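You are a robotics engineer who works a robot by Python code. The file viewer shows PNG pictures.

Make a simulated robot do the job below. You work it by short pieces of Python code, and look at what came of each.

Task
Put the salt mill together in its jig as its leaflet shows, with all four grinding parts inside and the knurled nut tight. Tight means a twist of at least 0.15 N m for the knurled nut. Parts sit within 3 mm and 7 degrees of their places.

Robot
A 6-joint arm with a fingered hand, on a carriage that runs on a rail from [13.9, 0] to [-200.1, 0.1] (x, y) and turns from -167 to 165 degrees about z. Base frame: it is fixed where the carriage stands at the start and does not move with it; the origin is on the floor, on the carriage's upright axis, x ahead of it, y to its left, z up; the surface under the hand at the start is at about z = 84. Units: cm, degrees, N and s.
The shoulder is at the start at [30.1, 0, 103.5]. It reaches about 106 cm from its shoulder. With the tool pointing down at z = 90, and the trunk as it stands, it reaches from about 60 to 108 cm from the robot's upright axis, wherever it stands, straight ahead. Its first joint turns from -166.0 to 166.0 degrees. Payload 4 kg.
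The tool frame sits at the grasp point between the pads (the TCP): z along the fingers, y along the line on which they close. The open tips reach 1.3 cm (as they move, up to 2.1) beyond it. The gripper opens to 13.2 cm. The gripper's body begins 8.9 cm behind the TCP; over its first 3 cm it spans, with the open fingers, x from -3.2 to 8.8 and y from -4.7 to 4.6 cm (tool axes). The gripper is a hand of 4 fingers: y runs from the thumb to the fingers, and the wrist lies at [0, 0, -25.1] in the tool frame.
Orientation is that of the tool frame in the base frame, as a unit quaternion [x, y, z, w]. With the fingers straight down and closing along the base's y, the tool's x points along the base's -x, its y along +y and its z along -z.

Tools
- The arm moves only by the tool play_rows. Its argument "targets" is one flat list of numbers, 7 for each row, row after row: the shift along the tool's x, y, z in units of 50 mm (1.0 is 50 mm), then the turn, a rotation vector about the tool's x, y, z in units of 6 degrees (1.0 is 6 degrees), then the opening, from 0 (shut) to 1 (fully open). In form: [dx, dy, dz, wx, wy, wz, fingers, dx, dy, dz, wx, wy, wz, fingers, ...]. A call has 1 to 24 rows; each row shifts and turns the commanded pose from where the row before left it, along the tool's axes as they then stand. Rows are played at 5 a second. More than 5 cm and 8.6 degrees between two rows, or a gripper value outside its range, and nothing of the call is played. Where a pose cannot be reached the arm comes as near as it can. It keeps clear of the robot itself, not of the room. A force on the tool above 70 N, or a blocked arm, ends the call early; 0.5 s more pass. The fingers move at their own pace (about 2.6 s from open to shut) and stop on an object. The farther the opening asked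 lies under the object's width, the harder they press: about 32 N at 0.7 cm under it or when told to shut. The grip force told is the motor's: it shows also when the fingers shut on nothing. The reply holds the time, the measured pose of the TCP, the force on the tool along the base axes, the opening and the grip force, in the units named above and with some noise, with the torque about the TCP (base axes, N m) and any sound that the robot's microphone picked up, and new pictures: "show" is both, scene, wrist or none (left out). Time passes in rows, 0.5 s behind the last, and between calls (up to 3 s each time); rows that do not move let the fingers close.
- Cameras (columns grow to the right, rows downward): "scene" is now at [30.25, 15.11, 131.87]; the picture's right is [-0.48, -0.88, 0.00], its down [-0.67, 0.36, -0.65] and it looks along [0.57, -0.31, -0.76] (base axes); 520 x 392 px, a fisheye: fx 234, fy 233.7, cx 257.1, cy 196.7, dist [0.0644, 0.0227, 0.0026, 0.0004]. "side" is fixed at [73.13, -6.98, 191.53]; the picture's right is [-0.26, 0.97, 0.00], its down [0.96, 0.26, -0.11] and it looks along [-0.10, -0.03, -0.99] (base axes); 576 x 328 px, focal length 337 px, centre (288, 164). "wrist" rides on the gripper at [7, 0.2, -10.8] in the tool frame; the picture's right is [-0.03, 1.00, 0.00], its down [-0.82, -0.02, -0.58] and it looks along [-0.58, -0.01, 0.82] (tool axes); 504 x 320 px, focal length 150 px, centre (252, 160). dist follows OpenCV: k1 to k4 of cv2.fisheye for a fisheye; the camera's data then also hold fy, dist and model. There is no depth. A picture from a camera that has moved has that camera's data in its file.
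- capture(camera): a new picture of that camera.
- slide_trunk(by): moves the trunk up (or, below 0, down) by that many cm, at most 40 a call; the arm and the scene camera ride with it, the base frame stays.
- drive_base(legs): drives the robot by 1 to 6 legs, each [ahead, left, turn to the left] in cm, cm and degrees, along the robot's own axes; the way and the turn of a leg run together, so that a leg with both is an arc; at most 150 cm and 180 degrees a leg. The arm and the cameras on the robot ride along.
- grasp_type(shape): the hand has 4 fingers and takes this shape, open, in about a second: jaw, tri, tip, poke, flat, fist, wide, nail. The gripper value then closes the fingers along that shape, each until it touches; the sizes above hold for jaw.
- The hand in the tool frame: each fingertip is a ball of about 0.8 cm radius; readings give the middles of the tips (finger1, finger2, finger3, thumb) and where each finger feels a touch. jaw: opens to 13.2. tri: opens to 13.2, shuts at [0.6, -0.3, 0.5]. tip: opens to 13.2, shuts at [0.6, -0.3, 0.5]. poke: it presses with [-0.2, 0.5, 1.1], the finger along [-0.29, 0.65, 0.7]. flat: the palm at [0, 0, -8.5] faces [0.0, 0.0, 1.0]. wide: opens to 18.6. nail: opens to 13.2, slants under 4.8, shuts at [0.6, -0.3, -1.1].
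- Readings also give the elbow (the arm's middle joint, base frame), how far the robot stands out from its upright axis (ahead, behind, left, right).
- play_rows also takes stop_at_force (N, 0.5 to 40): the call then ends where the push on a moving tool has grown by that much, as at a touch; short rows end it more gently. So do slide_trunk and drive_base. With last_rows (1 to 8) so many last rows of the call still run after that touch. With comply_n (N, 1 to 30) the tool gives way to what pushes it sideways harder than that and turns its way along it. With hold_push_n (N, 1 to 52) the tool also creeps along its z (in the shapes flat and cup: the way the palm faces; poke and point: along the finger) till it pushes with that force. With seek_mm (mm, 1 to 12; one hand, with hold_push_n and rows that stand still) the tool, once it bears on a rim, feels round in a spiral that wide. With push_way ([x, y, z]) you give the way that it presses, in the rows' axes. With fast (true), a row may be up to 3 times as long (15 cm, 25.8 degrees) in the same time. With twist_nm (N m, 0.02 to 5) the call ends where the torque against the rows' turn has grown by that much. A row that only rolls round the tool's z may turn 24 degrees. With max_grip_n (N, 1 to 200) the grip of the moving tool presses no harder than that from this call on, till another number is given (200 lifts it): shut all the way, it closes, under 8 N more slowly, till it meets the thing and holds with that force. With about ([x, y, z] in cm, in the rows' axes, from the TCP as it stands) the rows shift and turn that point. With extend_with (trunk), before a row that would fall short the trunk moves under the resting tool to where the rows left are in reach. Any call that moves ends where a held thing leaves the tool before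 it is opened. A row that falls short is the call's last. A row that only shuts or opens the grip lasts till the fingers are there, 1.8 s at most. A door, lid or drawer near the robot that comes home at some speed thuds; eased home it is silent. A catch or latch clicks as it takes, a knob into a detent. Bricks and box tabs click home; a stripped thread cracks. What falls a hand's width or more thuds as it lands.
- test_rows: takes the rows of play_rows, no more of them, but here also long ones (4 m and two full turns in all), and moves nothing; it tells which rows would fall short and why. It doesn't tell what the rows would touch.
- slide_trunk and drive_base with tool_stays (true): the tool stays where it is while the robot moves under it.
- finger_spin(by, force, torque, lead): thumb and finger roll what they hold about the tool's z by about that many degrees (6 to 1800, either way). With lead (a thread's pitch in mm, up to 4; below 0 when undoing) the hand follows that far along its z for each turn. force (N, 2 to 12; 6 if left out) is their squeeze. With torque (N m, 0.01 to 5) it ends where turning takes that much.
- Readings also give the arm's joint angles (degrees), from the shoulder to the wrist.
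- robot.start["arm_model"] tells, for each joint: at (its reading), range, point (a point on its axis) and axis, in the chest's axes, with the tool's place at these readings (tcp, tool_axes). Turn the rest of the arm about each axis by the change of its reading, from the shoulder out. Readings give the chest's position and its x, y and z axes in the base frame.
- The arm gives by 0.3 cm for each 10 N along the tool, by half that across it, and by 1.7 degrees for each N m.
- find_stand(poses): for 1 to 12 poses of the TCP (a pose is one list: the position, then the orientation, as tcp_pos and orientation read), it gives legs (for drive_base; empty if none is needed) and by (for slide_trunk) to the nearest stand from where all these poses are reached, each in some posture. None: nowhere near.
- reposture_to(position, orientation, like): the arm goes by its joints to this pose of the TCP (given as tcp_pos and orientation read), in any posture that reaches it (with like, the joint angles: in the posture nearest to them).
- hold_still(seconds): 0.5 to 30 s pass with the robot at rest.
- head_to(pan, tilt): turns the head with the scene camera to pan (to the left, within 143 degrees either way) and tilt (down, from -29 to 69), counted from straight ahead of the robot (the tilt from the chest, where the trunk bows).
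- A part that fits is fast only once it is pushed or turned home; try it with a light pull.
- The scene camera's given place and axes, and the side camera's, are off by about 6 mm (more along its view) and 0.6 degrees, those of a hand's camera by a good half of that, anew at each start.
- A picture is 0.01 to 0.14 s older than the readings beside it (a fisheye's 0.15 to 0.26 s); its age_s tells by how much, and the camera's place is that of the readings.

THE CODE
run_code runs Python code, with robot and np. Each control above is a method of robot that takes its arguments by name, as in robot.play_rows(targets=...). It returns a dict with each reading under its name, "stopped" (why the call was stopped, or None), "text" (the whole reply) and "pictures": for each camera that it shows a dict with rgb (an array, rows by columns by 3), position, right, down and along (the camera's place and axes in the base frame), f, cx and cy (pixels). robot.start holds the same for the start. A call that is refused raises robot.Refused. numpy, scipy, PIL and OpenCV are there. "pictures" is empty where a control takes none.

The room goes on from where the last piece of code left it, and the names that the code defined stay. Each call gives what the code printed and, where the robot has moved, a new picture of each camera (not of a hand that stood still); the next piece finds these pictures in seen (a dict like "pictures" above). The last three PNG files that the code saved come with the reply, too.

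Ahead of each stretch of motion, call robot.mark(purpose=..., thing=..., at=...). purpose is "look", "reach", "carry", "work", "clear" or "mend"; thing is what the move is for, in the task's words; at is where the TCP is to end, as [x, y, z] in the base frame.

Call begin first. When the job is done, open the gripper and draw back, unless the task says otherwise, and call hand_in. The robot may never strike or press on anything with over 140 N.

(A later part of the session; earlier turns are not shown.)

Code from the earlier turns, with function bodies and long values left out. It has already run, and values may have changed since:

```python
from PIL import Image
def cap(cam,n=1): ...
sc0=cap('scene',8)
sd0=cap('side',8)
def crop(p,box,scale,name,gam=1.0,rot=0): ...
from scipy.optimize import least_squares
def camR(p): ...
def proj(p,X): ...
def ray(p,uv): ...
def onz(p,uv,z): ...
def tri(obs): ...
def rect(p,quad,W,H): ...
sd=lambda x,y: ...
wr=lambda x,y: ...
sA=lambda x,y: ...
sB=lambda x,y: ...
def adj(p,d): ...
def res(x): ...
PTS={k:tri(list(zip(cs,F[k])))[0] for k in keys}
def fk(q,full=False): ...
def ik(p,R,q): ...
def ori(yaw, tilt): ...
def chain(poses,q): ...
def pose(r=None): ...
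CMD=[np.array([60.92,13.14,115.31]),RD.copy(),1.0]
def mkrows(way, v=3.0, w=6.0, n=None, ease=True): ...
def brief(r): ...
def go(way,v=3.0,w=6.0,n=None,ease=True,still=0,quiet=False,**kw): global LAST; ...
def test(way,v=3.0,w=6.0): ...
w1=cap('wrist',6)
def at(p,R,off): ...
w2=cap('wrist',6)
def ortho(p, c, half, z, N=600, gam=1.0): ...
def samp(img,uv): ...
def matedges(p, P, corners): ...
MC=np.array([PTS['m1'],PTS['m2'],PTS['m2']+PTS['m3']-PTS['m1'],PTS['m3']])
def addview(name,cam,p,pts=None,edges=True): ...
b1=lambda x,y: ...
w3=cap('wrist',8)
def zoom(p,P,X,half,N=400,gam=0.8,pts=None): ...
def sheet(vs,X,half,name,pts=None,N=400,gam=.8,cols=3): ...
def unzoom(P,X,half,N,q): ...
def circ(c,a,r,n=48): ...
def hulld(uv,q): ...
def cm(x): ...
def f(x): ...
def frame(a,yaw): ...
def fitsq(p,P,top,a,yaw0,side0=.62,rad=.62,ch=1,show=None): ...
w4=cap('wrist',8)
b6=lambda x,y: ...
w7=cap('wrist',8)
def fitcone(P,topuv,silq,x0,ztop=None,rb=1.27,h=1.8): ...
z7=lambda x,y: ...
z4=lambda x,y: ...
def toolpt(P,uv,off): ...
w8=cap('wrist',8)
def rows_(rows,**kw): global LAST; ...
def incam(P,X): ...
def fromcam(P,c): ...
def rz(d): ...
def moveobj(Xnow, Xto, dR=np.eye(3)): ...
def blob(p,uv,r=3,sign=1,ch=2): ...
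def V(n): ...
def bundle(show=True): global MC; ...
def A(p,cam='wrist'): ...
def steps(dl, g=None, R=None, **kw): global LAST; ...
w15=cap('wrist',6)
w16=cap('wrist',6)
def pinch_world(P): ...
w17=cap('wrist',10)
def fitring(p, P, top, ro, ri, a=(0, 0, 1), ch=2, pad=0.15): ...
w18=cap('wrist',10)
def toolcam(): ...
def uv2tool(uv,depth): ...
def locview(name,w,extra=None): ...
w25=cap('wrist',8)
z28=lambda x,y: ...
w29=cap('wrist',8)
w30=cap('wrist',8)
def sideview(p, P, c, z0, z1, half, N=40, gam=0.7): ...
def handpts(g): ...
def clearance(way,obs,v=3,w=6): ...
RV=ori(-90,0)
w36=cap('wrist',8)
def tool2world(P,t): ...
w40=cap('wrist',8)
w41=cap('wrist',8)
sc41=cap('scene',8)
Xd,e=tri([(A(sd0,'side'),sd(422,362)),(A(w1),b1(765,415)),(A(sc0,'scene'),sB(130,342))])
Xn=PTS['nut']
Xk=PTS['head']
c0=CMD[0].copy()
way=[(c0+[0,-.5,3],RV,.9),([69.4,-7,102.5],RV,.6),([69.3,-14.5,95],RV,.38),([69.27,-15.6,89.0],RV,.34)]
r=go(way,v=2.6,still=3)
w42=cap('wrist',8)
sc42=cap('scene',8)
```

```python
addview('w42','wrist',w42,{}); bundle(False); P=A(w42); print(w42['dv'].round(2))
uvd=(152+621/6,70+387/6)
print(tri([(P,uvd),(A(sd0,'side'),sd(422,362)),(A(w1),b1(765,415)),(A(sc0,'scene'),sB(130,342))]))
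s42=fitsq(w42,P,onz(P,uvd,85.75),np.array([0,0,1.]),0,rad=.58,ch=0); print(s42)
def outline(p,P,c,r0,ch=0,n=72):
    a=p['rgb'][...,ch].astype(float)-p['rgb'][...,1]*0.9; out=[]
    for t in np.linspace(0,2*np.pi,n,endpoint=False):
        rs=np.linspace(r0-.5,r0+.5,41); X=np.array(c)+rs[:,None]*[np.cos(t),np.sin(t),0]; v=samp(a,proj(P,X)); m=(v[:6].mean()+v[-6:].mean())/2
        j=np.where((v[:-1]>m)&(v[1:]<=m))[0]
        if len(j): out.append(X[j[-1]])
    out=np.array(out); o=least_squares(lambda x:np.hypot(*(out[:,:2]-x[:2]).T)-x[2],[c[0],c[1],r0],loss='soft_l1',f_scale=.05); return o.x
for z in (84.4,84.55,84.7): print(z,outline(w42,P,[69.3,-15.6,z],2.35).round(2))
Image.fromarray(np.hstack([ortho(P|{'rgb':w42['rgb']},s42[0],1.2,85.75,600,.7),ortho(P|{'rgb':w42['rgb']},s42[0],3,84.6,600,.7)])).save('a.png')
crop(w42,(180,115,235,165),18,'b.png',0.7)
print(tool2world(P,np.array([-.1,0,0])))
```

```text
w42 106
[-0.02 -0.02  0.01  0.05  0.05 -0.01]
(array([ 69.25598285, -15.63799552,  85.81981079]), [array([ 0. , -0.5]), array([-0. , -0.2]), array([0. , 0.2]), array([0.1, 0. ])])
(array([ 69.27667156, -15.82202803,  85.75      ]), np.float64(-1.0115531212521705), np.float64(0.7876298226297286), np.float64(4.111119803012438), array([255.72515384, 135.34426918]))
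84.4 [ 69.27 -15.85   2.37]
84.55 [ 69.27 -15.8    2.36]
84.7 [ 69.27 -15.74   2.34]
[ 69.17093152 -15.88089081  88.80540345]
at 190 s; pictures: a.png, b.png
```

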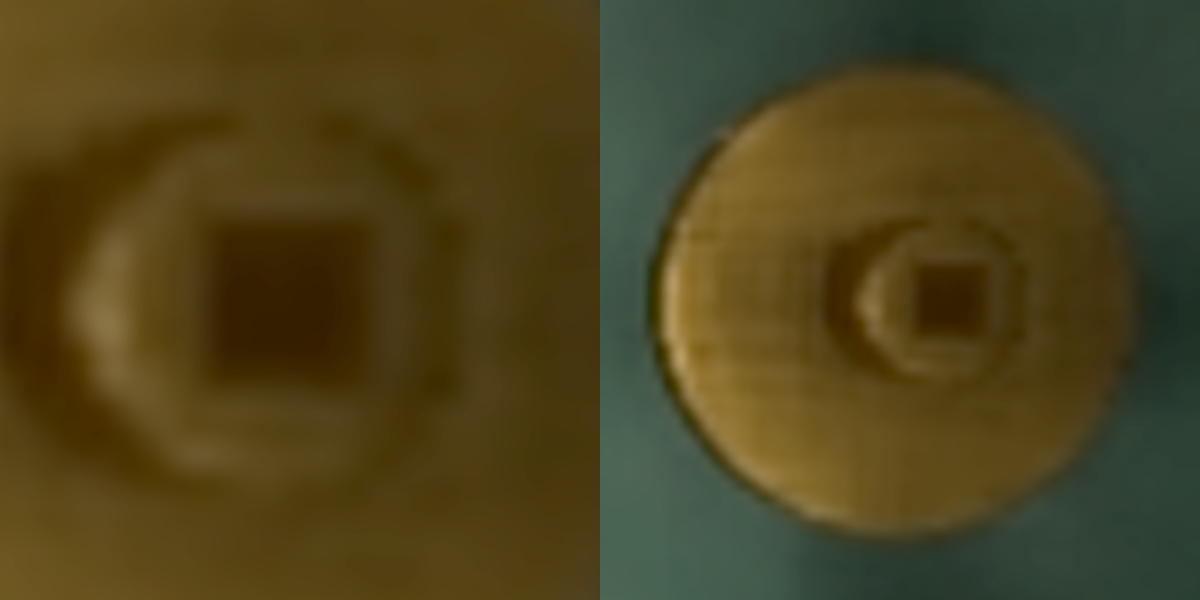

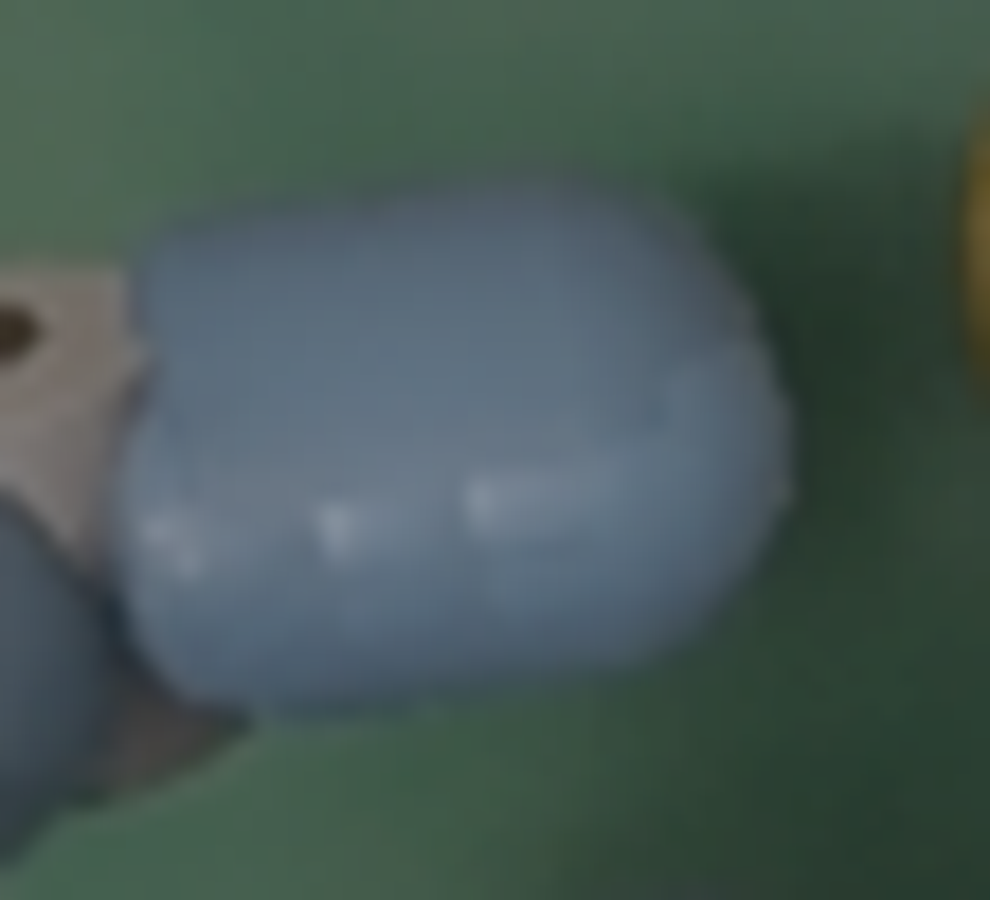

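```python
r=steps([[.05,.045,-.6],[.05,.045,-1.0],[0,0,-1.0],[0,0,-.8],[0,0,-.5]]+[[0,0,-.25]]*7,g=.357,stop_at_force=3)
w43=cap('wrist',8); sc43=cap('scene',8)
crop(w43,(182,100,332,210),8,'a.png',0.7)
crop(sc43,(255,140,320,200),14,'b.png',0.7)
```

```text
{'stopped': "stopped in row 11: the force on the tool changed by as much as was asked; the commanded pose now lies on the row's line, as far along as the tool got", 'time': 192.9, 'tcp_pos': [69.22, -15.52, 84.08], 'contact_force': [-0.6, -0.5, 1.7], 'torque': [0.01, -0.04, 0.0], 'width': 4.83, 'grasp_force': 0.1, 'fingertips': [[1.87, 3.05, -1.08], [-1.82, 3.16, -1.15], [-1.75, -3.12, -1.06], [1.79, -3.1, -1.15]], 'joint angles': [21.8, 24.3, 0.0, 127.7, 0.0, 28.3, -21.7]}
   > touch: [[1.79, 2.7, -0.21], [-1.93, 2.77, -0.22], -, -]
   > joints allow a turn about the tool's z of: [190.0, -150.0]
   > stopped in row 11: the force on the tool changed by as much as was asked; the commanded pose now lies on the row's line, as far along as the tool got
   err [-0.15 -0.01  0.73]
at 193 s; pictures: scene, wrist, side, a.png, b.png
```

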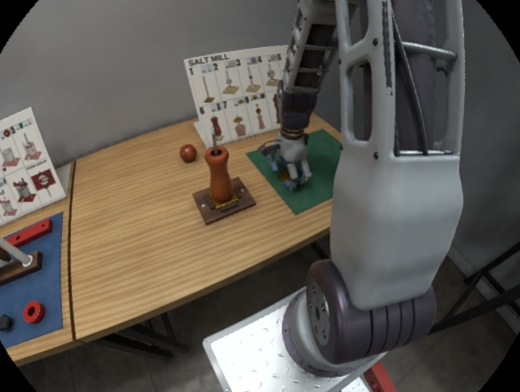

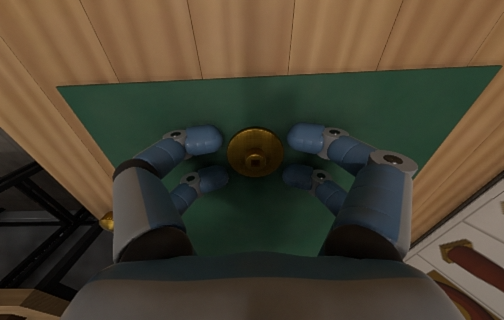

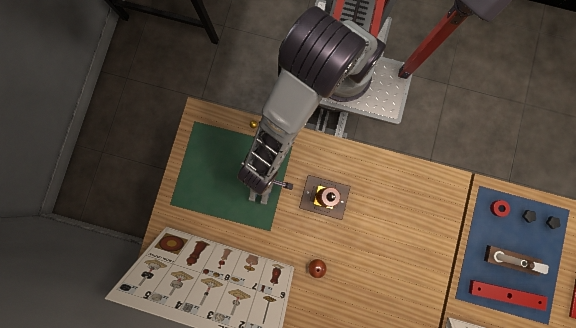

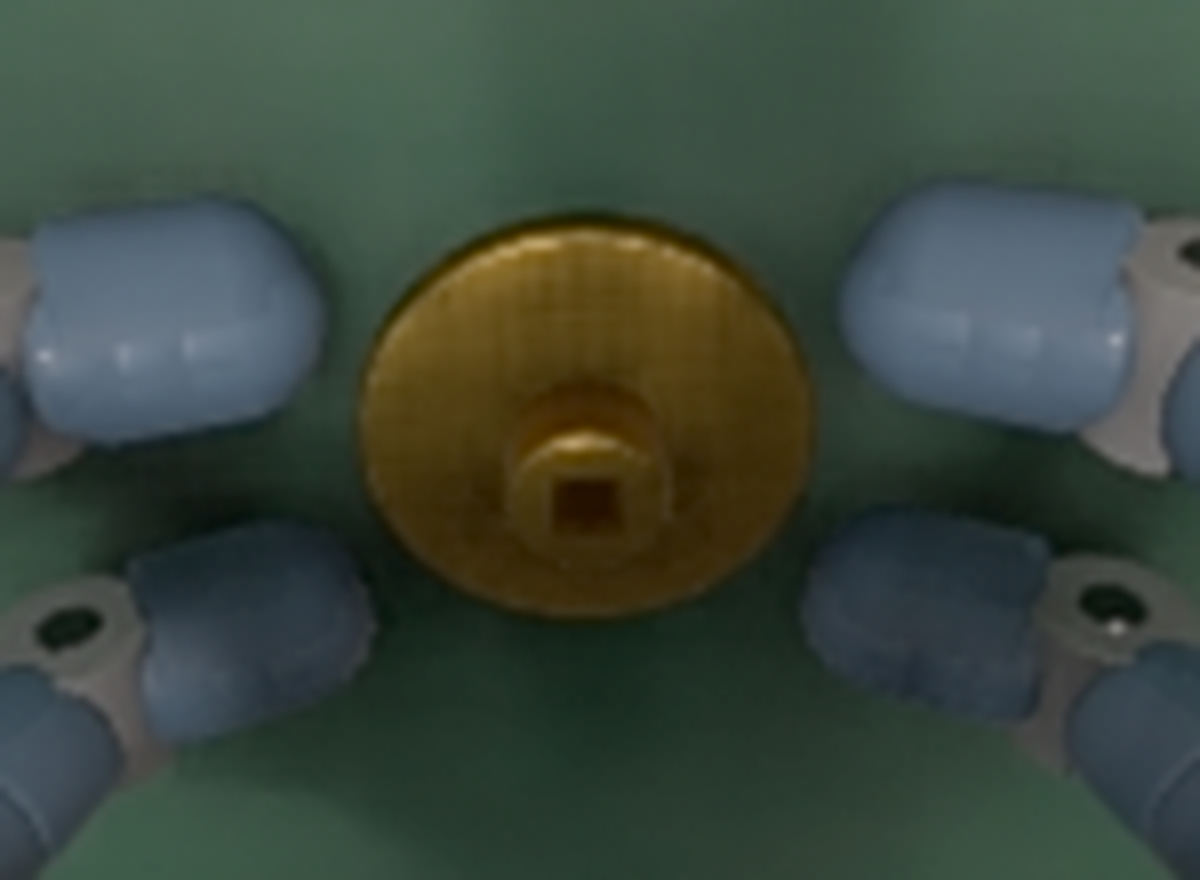

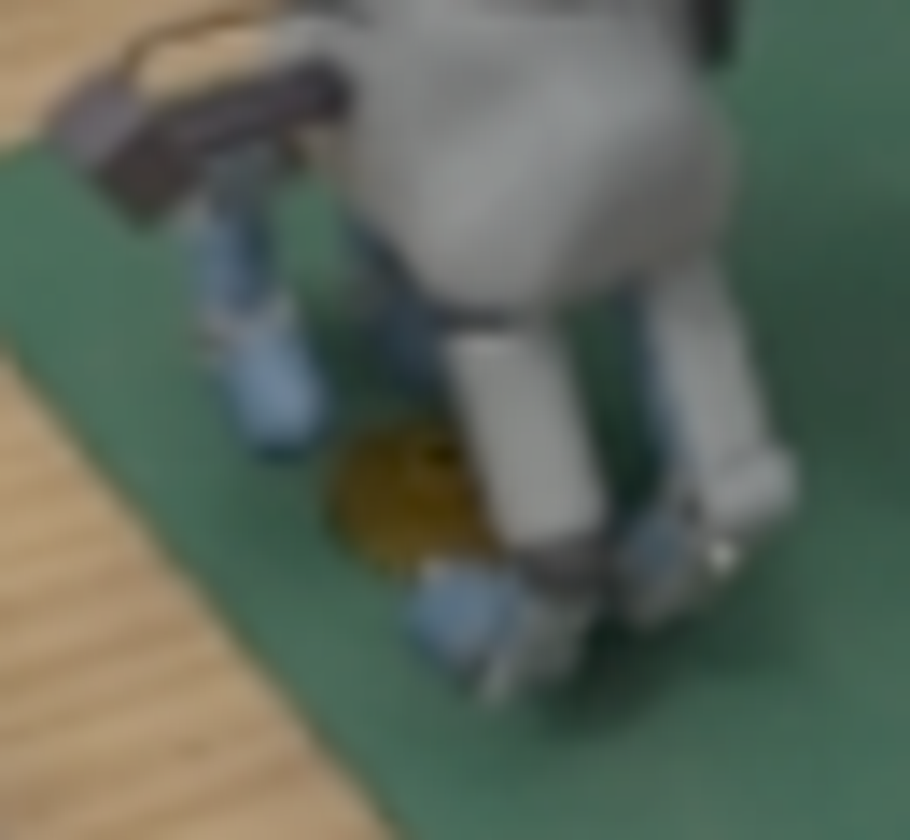

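```python
r=steps([[0,0,0]]*2,g=[.08,.08],max_grip_n=5,hold_push_n=3)
w44=cap('wrist',8); sc44=cap('scene',8)
crop(w44,(182,100,332,210),8,'a.png',0.7)
```

```text
{'stopped': 'stopped in row 2: the held thing left the tool; the commanded pose is now the measured one', 'time': 194.7, 'tcp_pos': [69.23, -15.52, 84.03], 'contact_force': [0.0, 0.0, 0.3], 'torque': [0.01, 0.02, -0.03], 'width': 3.17, 'grasp_force': 4.4, 'fingertips': [[1.72, 2.34, -1.11], [-1.82, 2.14, -1.1], [-1.8, -2.48, -1.05], [1.76, -2.52, -1.25]], 'joint angles': [21.8, 24.4, 0.0, 127.6, 0.0, 28.4, -21.6]}
   > mean force: [0.56, -0.52, 0.56]
   > touch: [[1.34, 1.77, -0.37], [-1.37, 1.68, -0.5], [-1.38, -1.94, -0.43], [1.39, -2.02, -0.57]]
   > joints allow a turn about the tool's z of: [190.0, -150.0]
   > stopped in row 2: the held thing left the tool; the commanded pose is now the measured one
   err [ 0.01  0.   -0.05]
at 195 s; pictures: scene, wrist, side, a.png
```

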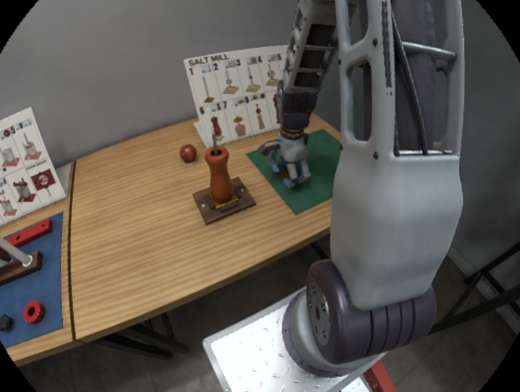

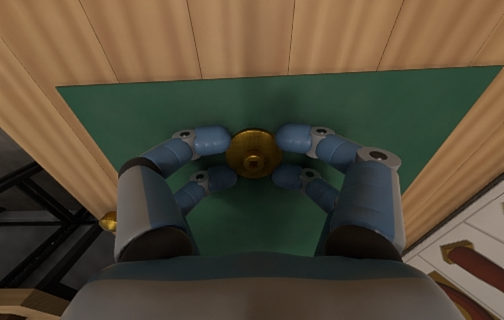

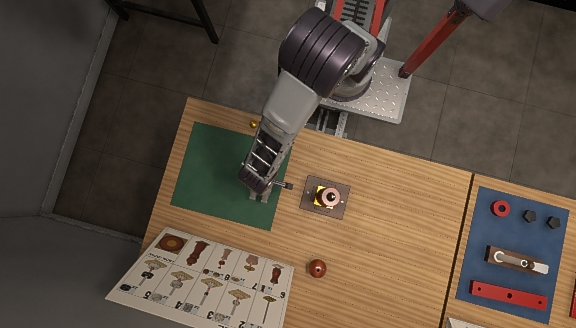

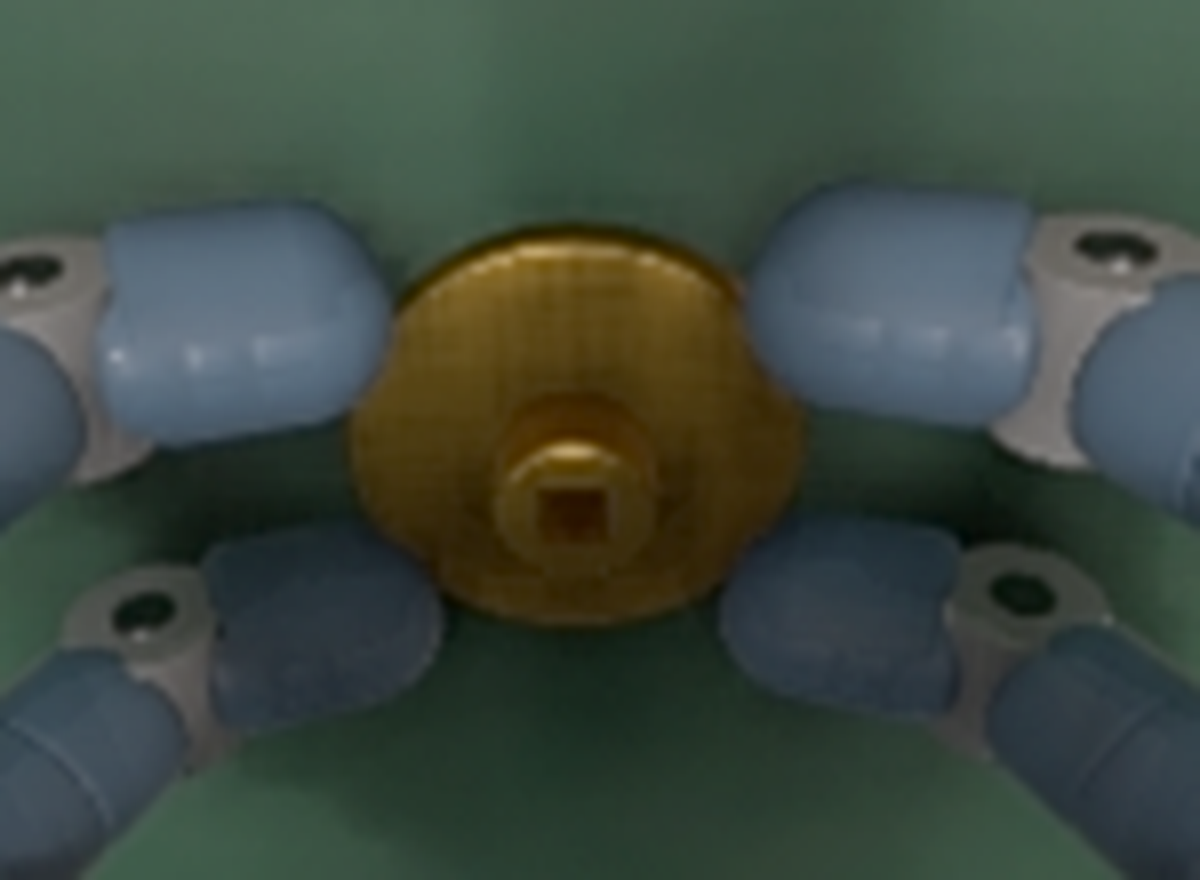

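```python
robot.mark(purpose='carry',thing='drive disc',at=[69.5,3.9,100.2])
CMD[1]=RV
r=steps([[0,0,.3],[0,0,.6],[0,0,.7],[0,0,.4]],g=.08)
w45=cap('wrist',8); sc45=cap('scene',8)
crop(w45,(182,100,332,210),8,'a.png',0.7)
crop(sc45,(255,140,320,200),14,'b.png',0.7)
```

```text
{'stopped': None, 'time': 196.0, 'tcp_pos': [69.29, -15.67, 85.94], 'contact_force': [0.7, 1.1, -0.8], 'torque': [0.03, -0.05, -0.02], 'width': 3.15, 'grasp_force': 5.1, 'fingertips': [[1.72, 2.34, -1.11], [-1.82, 2.14, -1.1], [-1.8, -2.48, -1.05], [1.76, -2.52, -1.25]], 'joint angles': [21.8, 21.9, 0.0, 127.1, 0.0, 31.3, -21.7]}
   > touch: [[1.38, 1.82, -0.37], [-1.34, 1.72, -0.52], [-1.38, -1.9, -0.42], [1.41, -2.05, -0.48]]
   > joints allow a turn about the tool's z of: [190.0, -150.0]
   err [ 0.06 -0.15 -0.09]
at 196 s; pictures: scene, wrist, side, a.png, b.png
```

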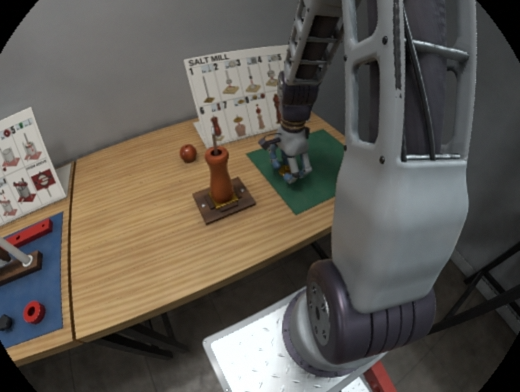

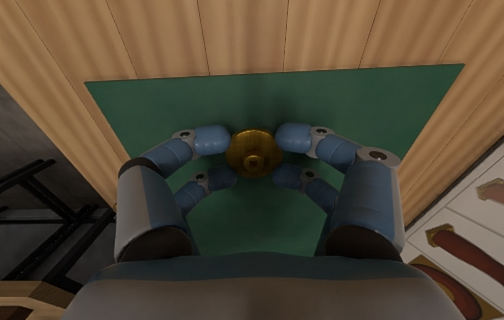

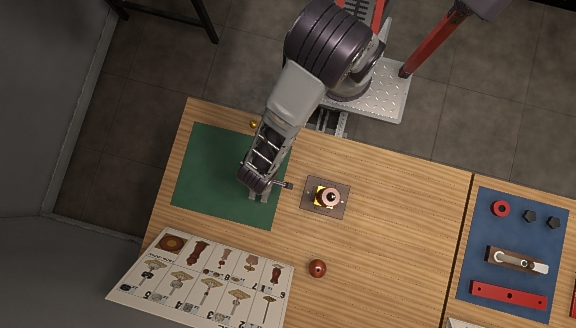

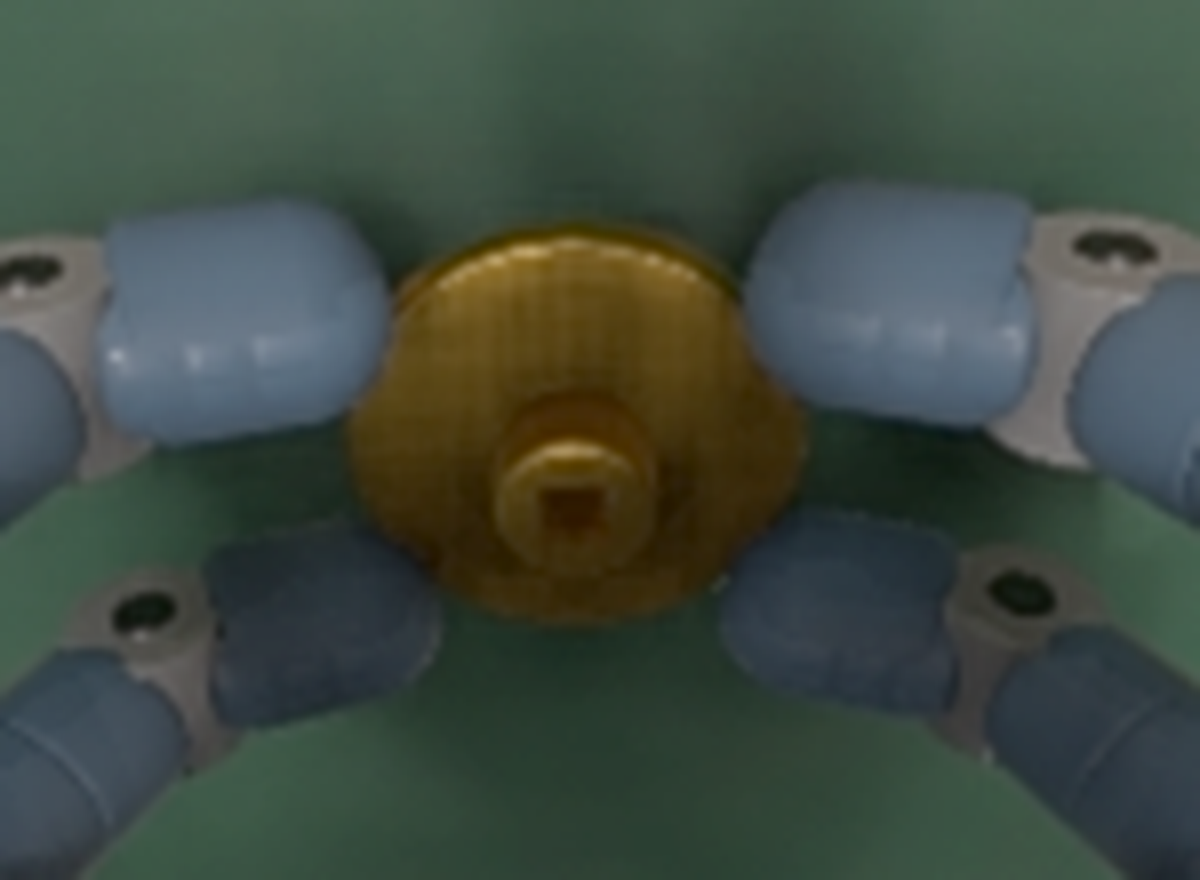

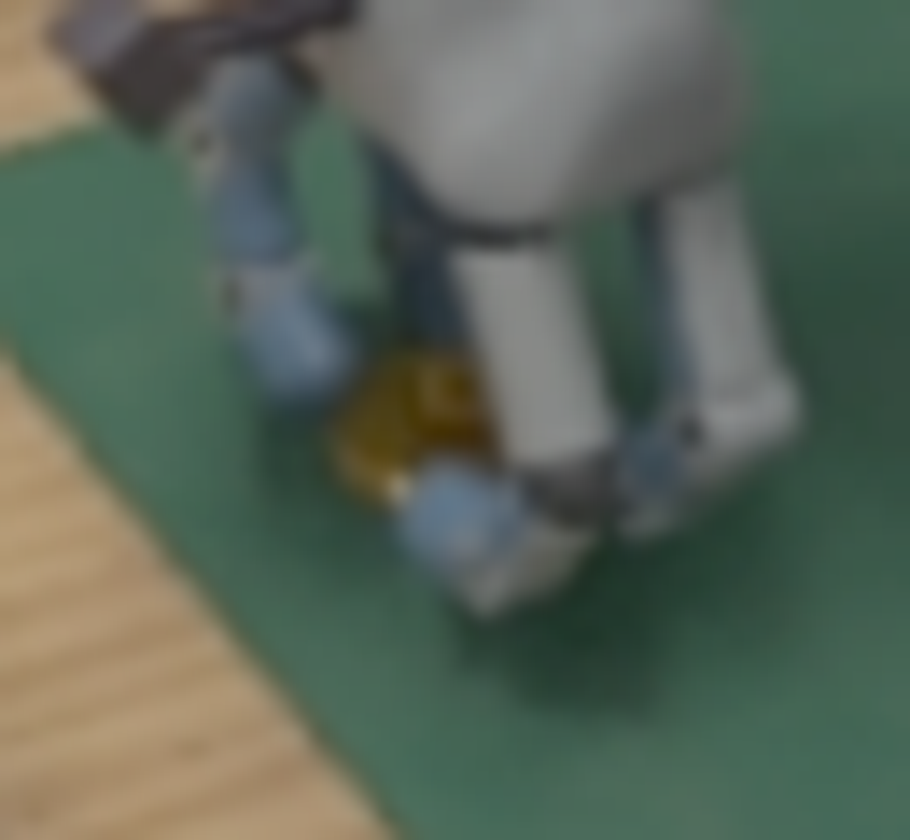

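```python
addview('w43','wrist',w43,{'dh':(182+588/8,100+506/8)}); V('w42')['pts']['dh']=np.array(s42[4]); V('sd0')['pts']['dh']=sd(422,362); V('w1')['pts']['dh']=b1(765,415); V('sc0')['pts']['dh']=sB(130,342)
addview('w44','wrist',w44,{})
bundle(False); print(PTS['dh'],MC[0,2],PTS['tip'])
C=toolcam()
def world2tool(P,X): return fromcam(toolcam(),incam(P,X))
s43=fitsq(w43,A(w43),PTS['dh'],np.array([0,0,1.]),0,side0=.68,rad=.56,ch=0); print(s43,world2tool(A(w43),s43[0]))
s44=fitsq(w44,A(w44),onz(A(w44),(253.75,164.0),PTS['dh'][2]),np.array([0,0,1.]),0,side0=.68,rad=.56,ch=0); dtool=world2tool(A(w44),s44[0]); print(s44,dtool)
CMD[0]=CMD[0]+np.array([.03,-.12,-.04])
tgt=np.array([69.47,3.87,106.7+.7+1.65])
c0=CMD[0].copy()
way=[([69.35,-12,99],RV,.08),([69.45,-3,107.8],RV,.08),(at(tgt+[0,-1.5,.5],RV,dtool),RV,.08),(at(tgt,RV,dtool),RV,.08)]
clearance(way,[(69.5,3.85,106.7,.35),(69.5,3.85,100.2,2.9)],v=2.0)
r=go(way,v=2.0,still=2)
w46=cap('wrist',10); sc46=cap('scene',10)
crop(w46,(192,70,322,200),8,'a.png',0.7)
crop(sc46,(185,95,245,175),12,'b.png',0.7)
```

```text
w43 57
w44 61
[ 69.27412291 -15.68737704  85.88241731] 84.23556632977206 [ 69.47642902   3.82345022 106.80627041]
(array([ 69.4848342 , -15.98214265,  85.88241731]), np.float64(-5.53246386843141), np.float64(1.1935598906371427), np.float64(3.7608884186036207), array([258.28594344, 166.3275526 ])) [-0.18535454  0.20085092 -1.93053084]
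(array([ 69.25811637, -16.10668575,  85.88241731]), np.float64(3.888270513823484), np.float64(1.392829694760252), np.float64(3.4227028860327176), array([254.94884713, 168.14064196])) [-0.31490316 -0.05709057 -1.98108995]
19 [[10.3, 7.8], [10.2, 7.6], [9.8, 7.3], [9.4, 7.0], [8.8, 7.1], [8.1, 7.6], [7.4, 8.3], [7.0, 9.2], [6.8, 9.2], [7.1, 8.2], [7.7, 7.5], [7.6, 7.1], [6.0, 6.9], [4.4, 6.6], [2.7, 6.2], [0.9, 6.0], [0.1, 5.9], [0.7, 5.6], [0.6, 5.4]]
{'stopped': None, 'time': 200.3, 'tcp_pos': [69.69, 3.91, 107.23], 'contact_force': [0.0, -0.6, -1.5], 'torque': [0.0, -0.05, 0.02], 'width': 3.14, 'grasp_force': 4.9, 'fingertips': [[1.72, 2.34, -1.11], [-1.82, 2.14, -1.1], [-1.8, -2.48, -1.05], [1.76, -2.52, -1.25]], 'joint angles': [-5.7, 0.8, 0.0, 116.2, 0.1, 63.2, 5.8]}
   > mean force: [0.15, 0.18, -1.12]
   > touch: [[1.41, 1.84, -0.39], [-1.41, 1.67, -0.52], [-1.39, -1.88, -0.33], [1.42, -1.95, -0.4]]
   > joints allow a turn about the tool's z of: [160.0, -170.0]
   err [ 0.16 -0.27  0.16] [ 0.16  0.32 -0.16]
at 200 s; pictures: scene, wrist, side, a.png, b.png
```

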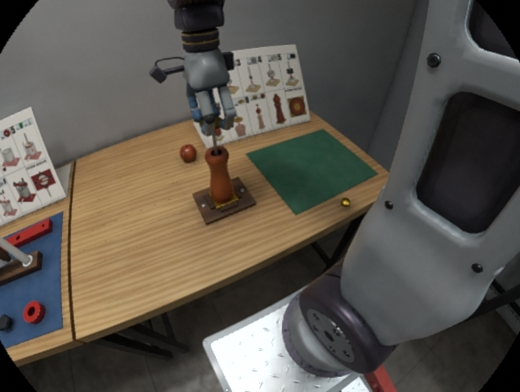

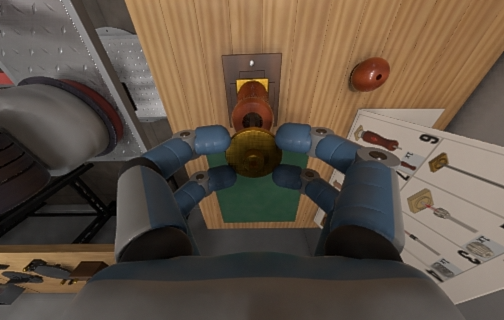

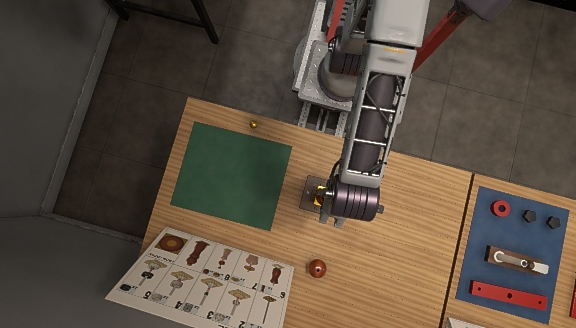

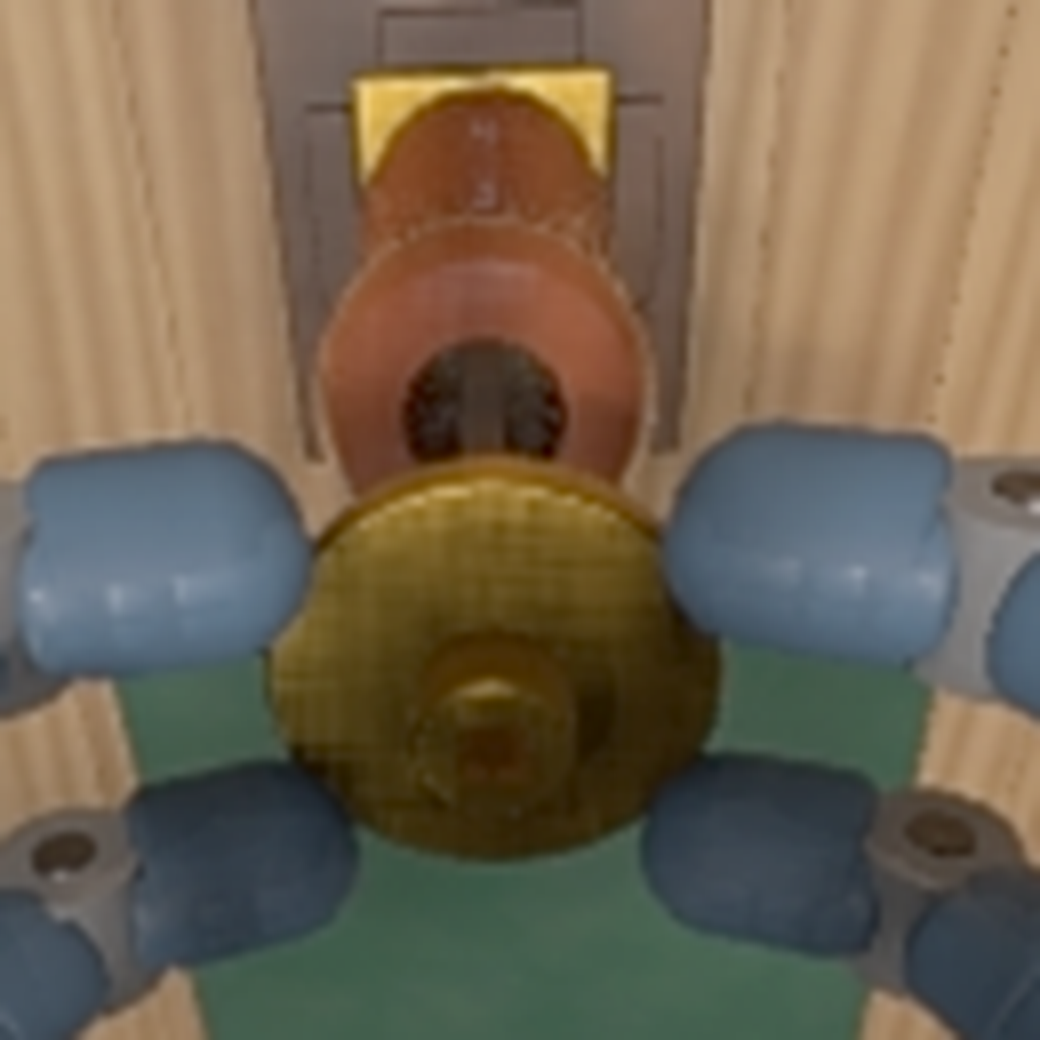

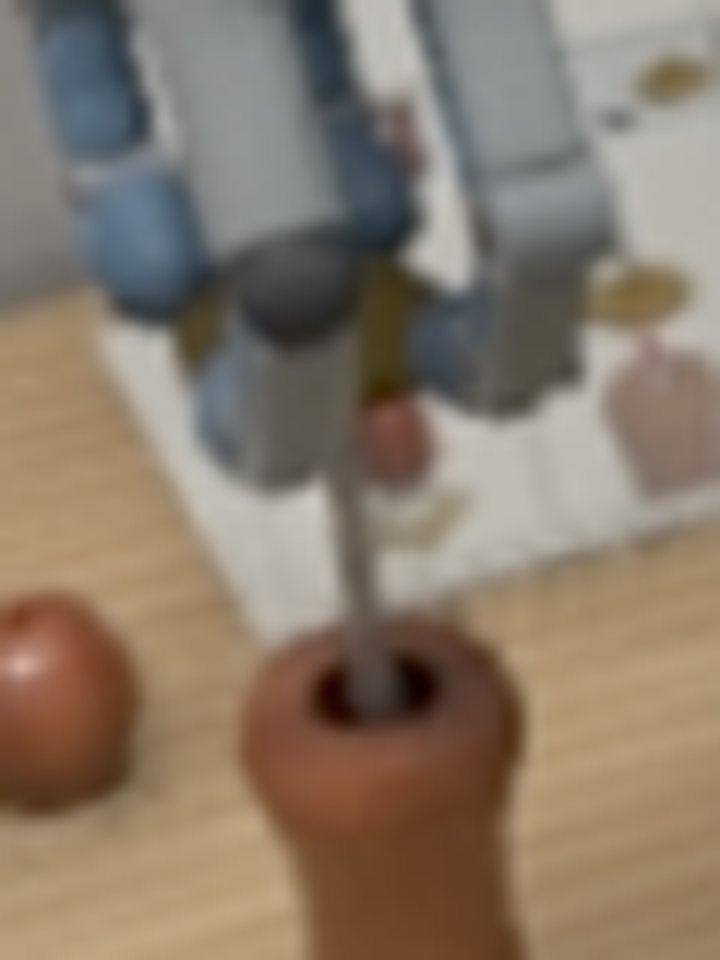

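```python
addview('w46','wrist',w46,{'s2':blob(w46,(251.5,62.5)),'bore':(192+486/8,70+413/8)})
addview('w40','wrist',w40,{'s2':blob(w40,(253,64))}); addview('w41','wrist',w41,{'s2':blob(w41,(253,65.3)),'bore':(212+259/6,60+584/6)})
addview('sc46','scene',sc46,{'bore':(185+375/12,95+690/12)})
PTS['bore']=np.array([69.5,3.85,100.15])
bundle(False); P=A(w46); print(w46['dv'].round(2),PTS['bore'].round(2),PTS['tip'].round(2),PTS['foot'].round(2))
C=toolcam()
for z in (-1.85,-1.92,-2.0):
    dd=ray(C,(253.7,163.95)); t=C['position']+dd*(z-C['position'][2])/dd[2]; print(t.round(2),tool2world(P,t).round(2))
# rim of the disc in the tool frame
Ct=dict(C); 
def rimfit(w,z):
    pts=[(182+x/8,100+y/8) for x,y in [(349,450),(355,480),(480,612),(575,630),(660,618),(790,490),(806,430),(797,400)]]
    X=np.array([C['position']+ray(C,u)*(z-C['position'][2])/ray(C,u)[2] for u in pts])
    return least_squares(lambda x:np.hypot(*(X[:,:2]-x[:2]).T)-x[2],[0,0,2.3]).x.round(3)
for z in (-.5,-.6,-.7): print(z,rimfit(w44,z))
crop(w41,(237,195,277,255),14,'a.png',0.7); crop(w46,(238,150,270,178),30,'b.png',0.6)
print(proj(A(w41),PTS['tip']),proj(A(w40),PTS['tip'])); crop(w40,(235,140,275,185),18,'c.png',0.7)
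```

```text
w46 93
w40 89
w41 85
sc46 156
[-0.05  0.04  0.    0.01 -0.02  0.05] [ 69.5    3.88 100.2 ] [ 69.5    3.84 106.76] [69.51  3.81 86.3 ]
[-0.02 -0.12 -1.85] [ 69.6    3.92 109.06]
[ 0.04 -0.12 -1.92] [ 69.6    3.98 109.13]
[ 0.1  -0.12 -2.  ] [ 69.6    4.04 109.21]
-0.5 [-0.384 -0.092  2.385]
-0.6 [-0.315 -0.092  2.362]
-0.7 [-0.246 -0.092  2.339]
[[256.99768538 239.52972309]] [[255.52883056 172.53540333]]
at 200 s; pictures: a.png, b.png, c.png
```

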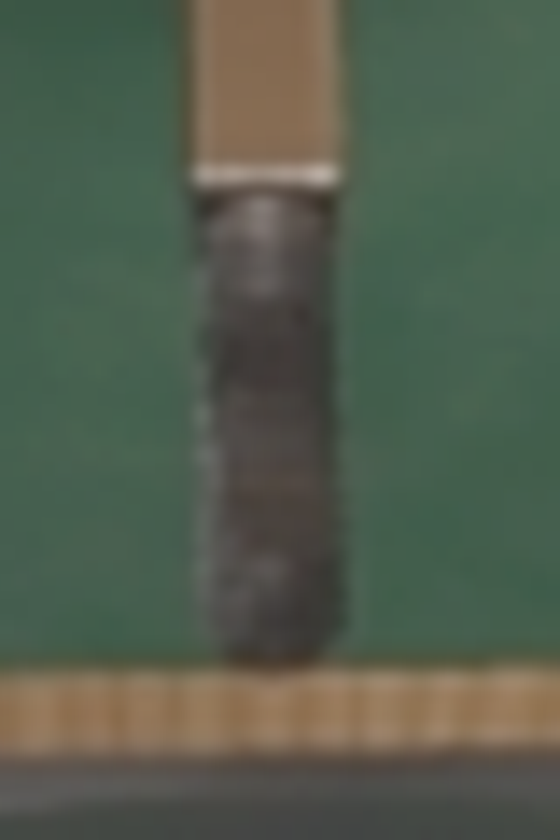

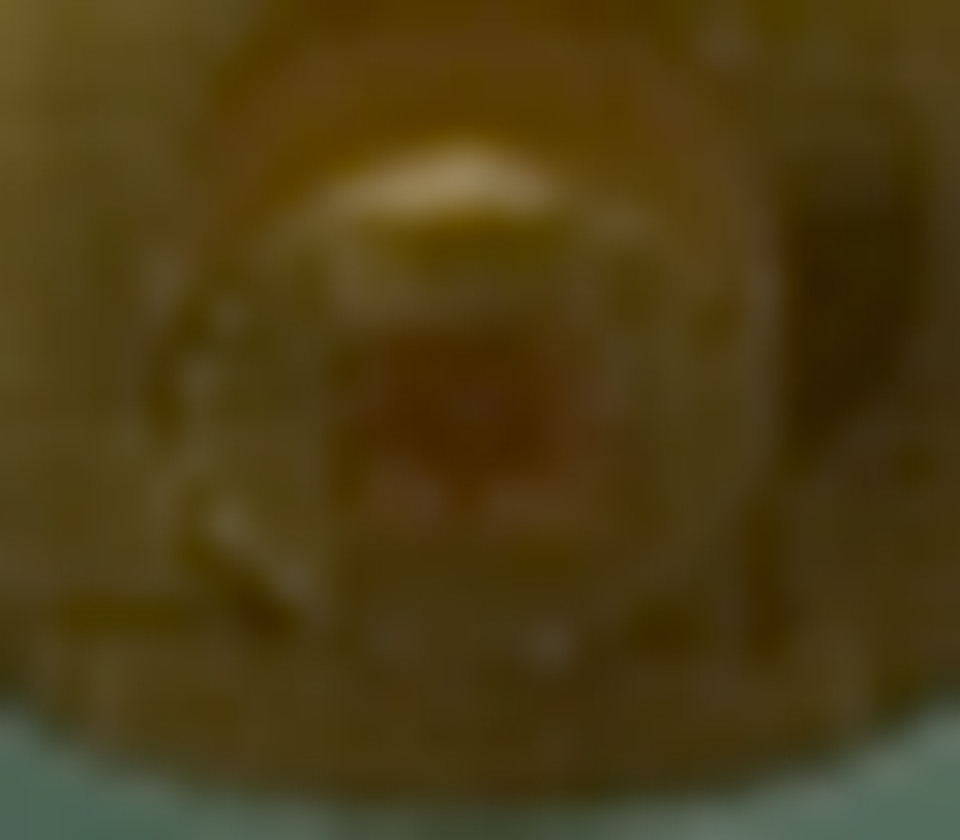

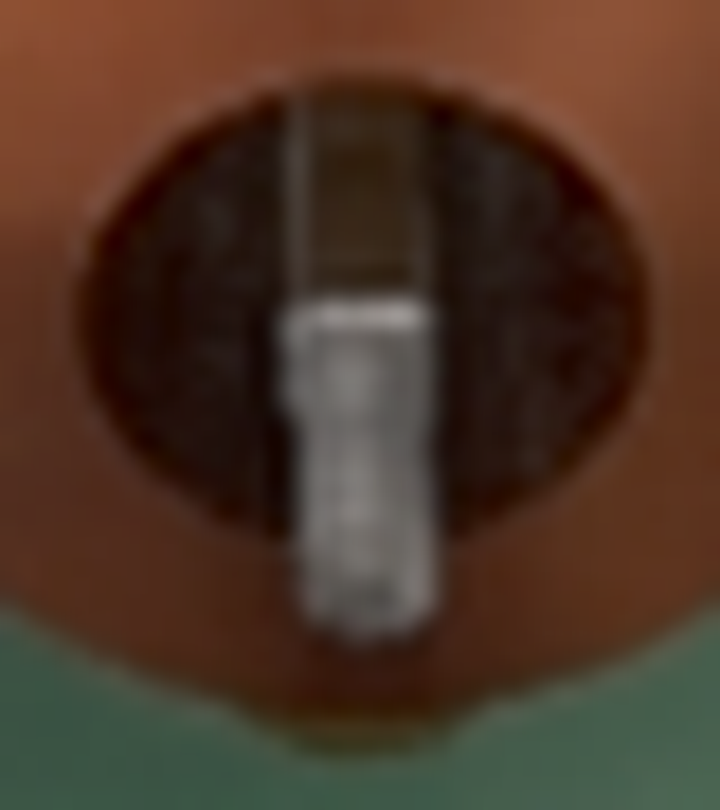

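```python
def discedge(p,P,c,n=60,bgtest=True):
    a=p['rgb'].astype(float); Cc=a[...,0]-0.75*a[...,1]-0.1*a[...,2]; out=[]
    M=proj(P,np.vstack([circ(np.array(c)+[0,0,-.2],[0,0,1],2.35,n),circ(np.array(c)+[0,0,.2],[0,0,1],2.35,n)])); u0=M.mean(0)
    for t in np.linspace(0,2*np.pi,n,endpoint=False):
        nrm=np.array([np.cos(t),np.sin(t)]); q=M[np.argmax(M@nrm)]; k=np.linspace(-3,3.5,27); uv=q+k[:,None]*nrm
        col=np.stack([samp(a[...,ch],uv) for ch in range(3)],1); o_=col[-4:].mean(0); i_=col[:3].mean(0)
        if not(o_[1]>1.2*o_[0] and o_[1]>1.08*o_[2] and i_[0]>i_[1] and i_[0]>1.5*i_[2]): continue
        v=samp(Cc,uv); m=(v[:4].mean()*0.5+v[-4:].mean())/1.5; j=np.where((v[:-1]>m)&(v[1:]<=m))[0]
        if len(j): j=j[-1]; out.append(q+nrm*(k[j]+.25*(v[j]-m)/(v[j]-v[j+1])))
    return np.array(out)
c0_=np.array([69.27,-15.69,84.65])
dv_=[(w42,'wrist'),(w43,'wrist'),(w1,'wrist'),(w2,'wrist'),(w3,'wrist'),(w4,'wrist'),(w7,'wrist'),(w8,'wrist'),(w17,'wrist'),(w36,'wrist'),(sd0,'side'),(sc0,'scene')]
E=[(A(p,c),discedge(p,A(p,c),c0_)) for p,c in dv_]; print([len(e[1]) for e in E])
def dm(x): return np.vstack([circ([x[0],x[1],x[3]],[0,0,1],x[2],120),circ([x[0],x[1],x[4]],[0,0,1],x[2],120)])
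def fd(x): return np.concatenate([(hulld(proj(P,dm(x)),e)-x[5])/.3 for P,e in E if len(e)])
o=least_squares(fd,[69.27,-15.69,2.35,84.4,84.8,0],loss='soft_l1'); xd=o.x; print(xd.round(3),np.sqrt((o.fun**2).mean()),'mat',MC[0,2])
print([ (hulld(proj(P,dm(xd)),e)-xd[5]).mean().round(2) for P,e in E if len(e)])
for p,uv in ((w42,V('w42')['pts']['dh']),(w42,uvd),(w43,V('w43')['pts']['dh'])):
    P_=A(p); dd=ray(P_,uv); print((P_['position']+dd*(xd[1]-P_['position'][1])/dd[1]).round(2))
print('centre in tool, w43',world2tool(A(w43),[xd[0],xd[1],84.6]).round(2))
```

```text
[60, 60, 46, 60, 60, 51, 54, 53, 60, 39, 60, 60]
[ 69.274 -15.713   2.318  84.56   84.753   0.583] 0.8476562620000344 mat 84.19633293325299
[np.float64(0.0), np.float64(0.05), np.float64(0.01), np.float64(-0.04), np.float64(0.14), np.float64(-0.13), np.float64(-0.03), np.float64(-0.08), np.float64(0.06), np.float64(-0.04), np.float64(0.2), np.float64(0.02)]
[ 69.29 -15.71  85.91]
[ 69.27 -15.71  85.71]
[ 69.29 -15.71  85.79]
centre in tool, w43 [ 0.04  0.   -0.66]
at 200 s; pictures: none, as the robot has not moved
```

```python
r=steps([[-.10,-.06,-.15]]+[[0,0,-.2]]*4+[[0,0,-.3]]*5,stop_at_force=1.5)
w47=cap('wrist',8); sc47=cap('scene',8)
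crop(w47,(212,110,302,200),11,'a.png',0.6)
```

```text
{'stopped': None, 'time': 202.7, 'tcp_pos': [69.64, 4.07, 104.79], 'contact_force': [0.4, 0.6, -1.7], 'torque': [-0.03, 0.03, -0.03], 'width': 3.15, 'grasp_force': 5.1, 'fingertips': [[1.72, 2.34, -1.11], [-1.82, 2.14, -1.1], [-1.8, -2.48, -1.05], [1.76, -2.52, -1.25]], 'joint angles': [-5.7, 2.0, 0.0, 118.8, 0.2, 59.4, 5.8]}
   > touch: [[1.46, 1.78, -0.34], [-1.42, 1.66, -0.5], [-1.4, -1.91, -0.41], [1.36, -2.01, -0.4]]
   > joints allow a turn about the tool's z of: [160.0, -170.0]
   err [ 0.21 -0.05  0.17]
at 203 s; pictures: scene, wrist, side, a.png
```

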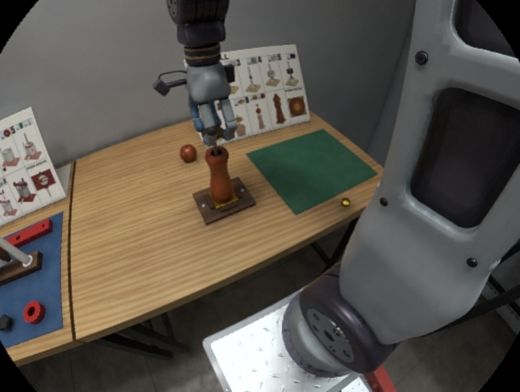

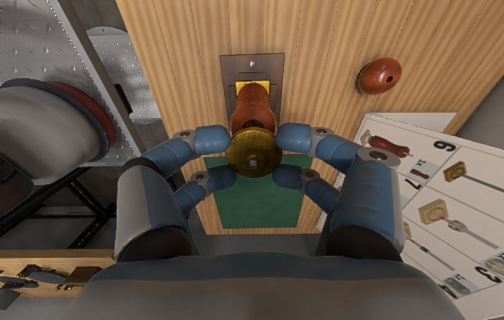

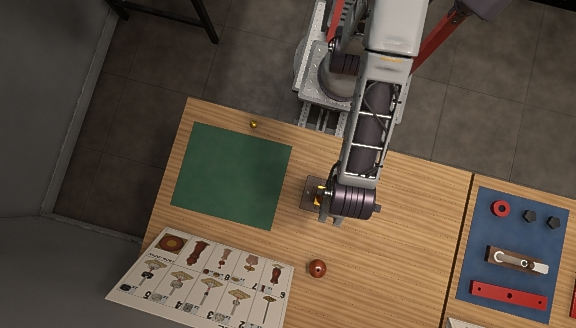

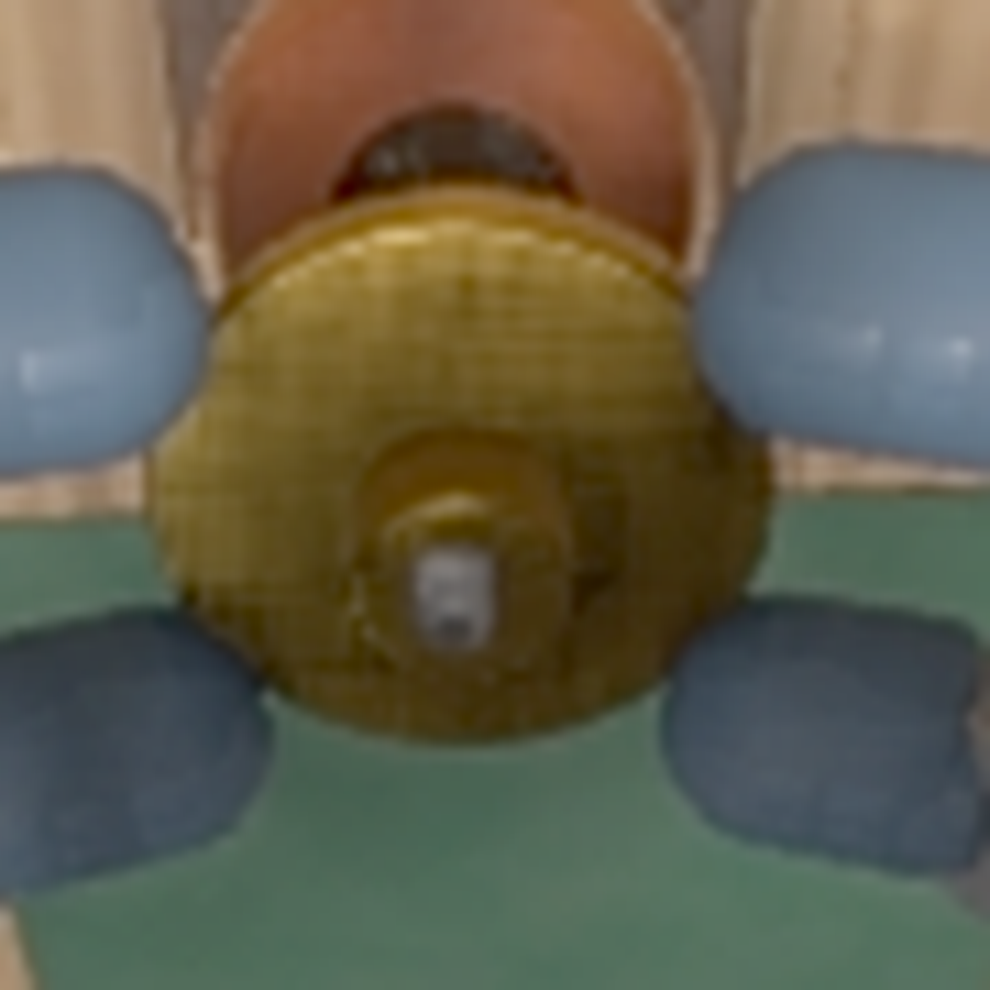

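```python
r=steps([[-.05,0,-.2]]+[[0,0,-.3]]*2+[[0,0,-.5]]*6+[[0,0,-.2]]*8,stop_at_force=2.5)
w48=cap('wrist',8); sc48=cap('scene',8)
crop(w48,(212,110,302,240),8,'a.png',0.6)
Image.fromarray(sideview(sc48,A(sc48,'scene'),PTS['foot'],94,108,5,60)).save('c.png')
```

```text
{'stopped': "stopped in row 16: the force on the tool changed by as much as was asked; the commanded pose now lies on the row's line, as far along as the tool got", 'time': 206.4, 'tcp_pos': [69.51, 4.04, 99.96], 'contact_force': [1.2, -0.9, -0.3], 'torque': [0.04, -0.04, 0.0], 'width': 3.18, 'grasp_force': 4.5, 'fingertips': [[1.72, 2.34, -1.11], [-1.82, 2.14, -1.1], [-1.8, -2.48, -1.05], [1.76, -2.52, -1.25]], 'joint angles': [-5.7, 5.2, 0.0, 123.4, 0.2, 51.7, 5.7]}
   > touch: [[1.38, 1.8, -0.31], [-1.42, 1.7, -0.58], [-1.46, -1.94, -0.4], [1.39, -1.94, -0.43]]
   > joints allow a turn about the tool's z of: [160.0, -170.0]
   > stopped in row 16: the force on the tool changed by as much as was asked; the commanded pose now lies on the row's line, as far along as the tool got
   err [ 0.13 -0.08  0.74]
at 206 s; pictures: scene, wrist, side, a.png, c.png
```

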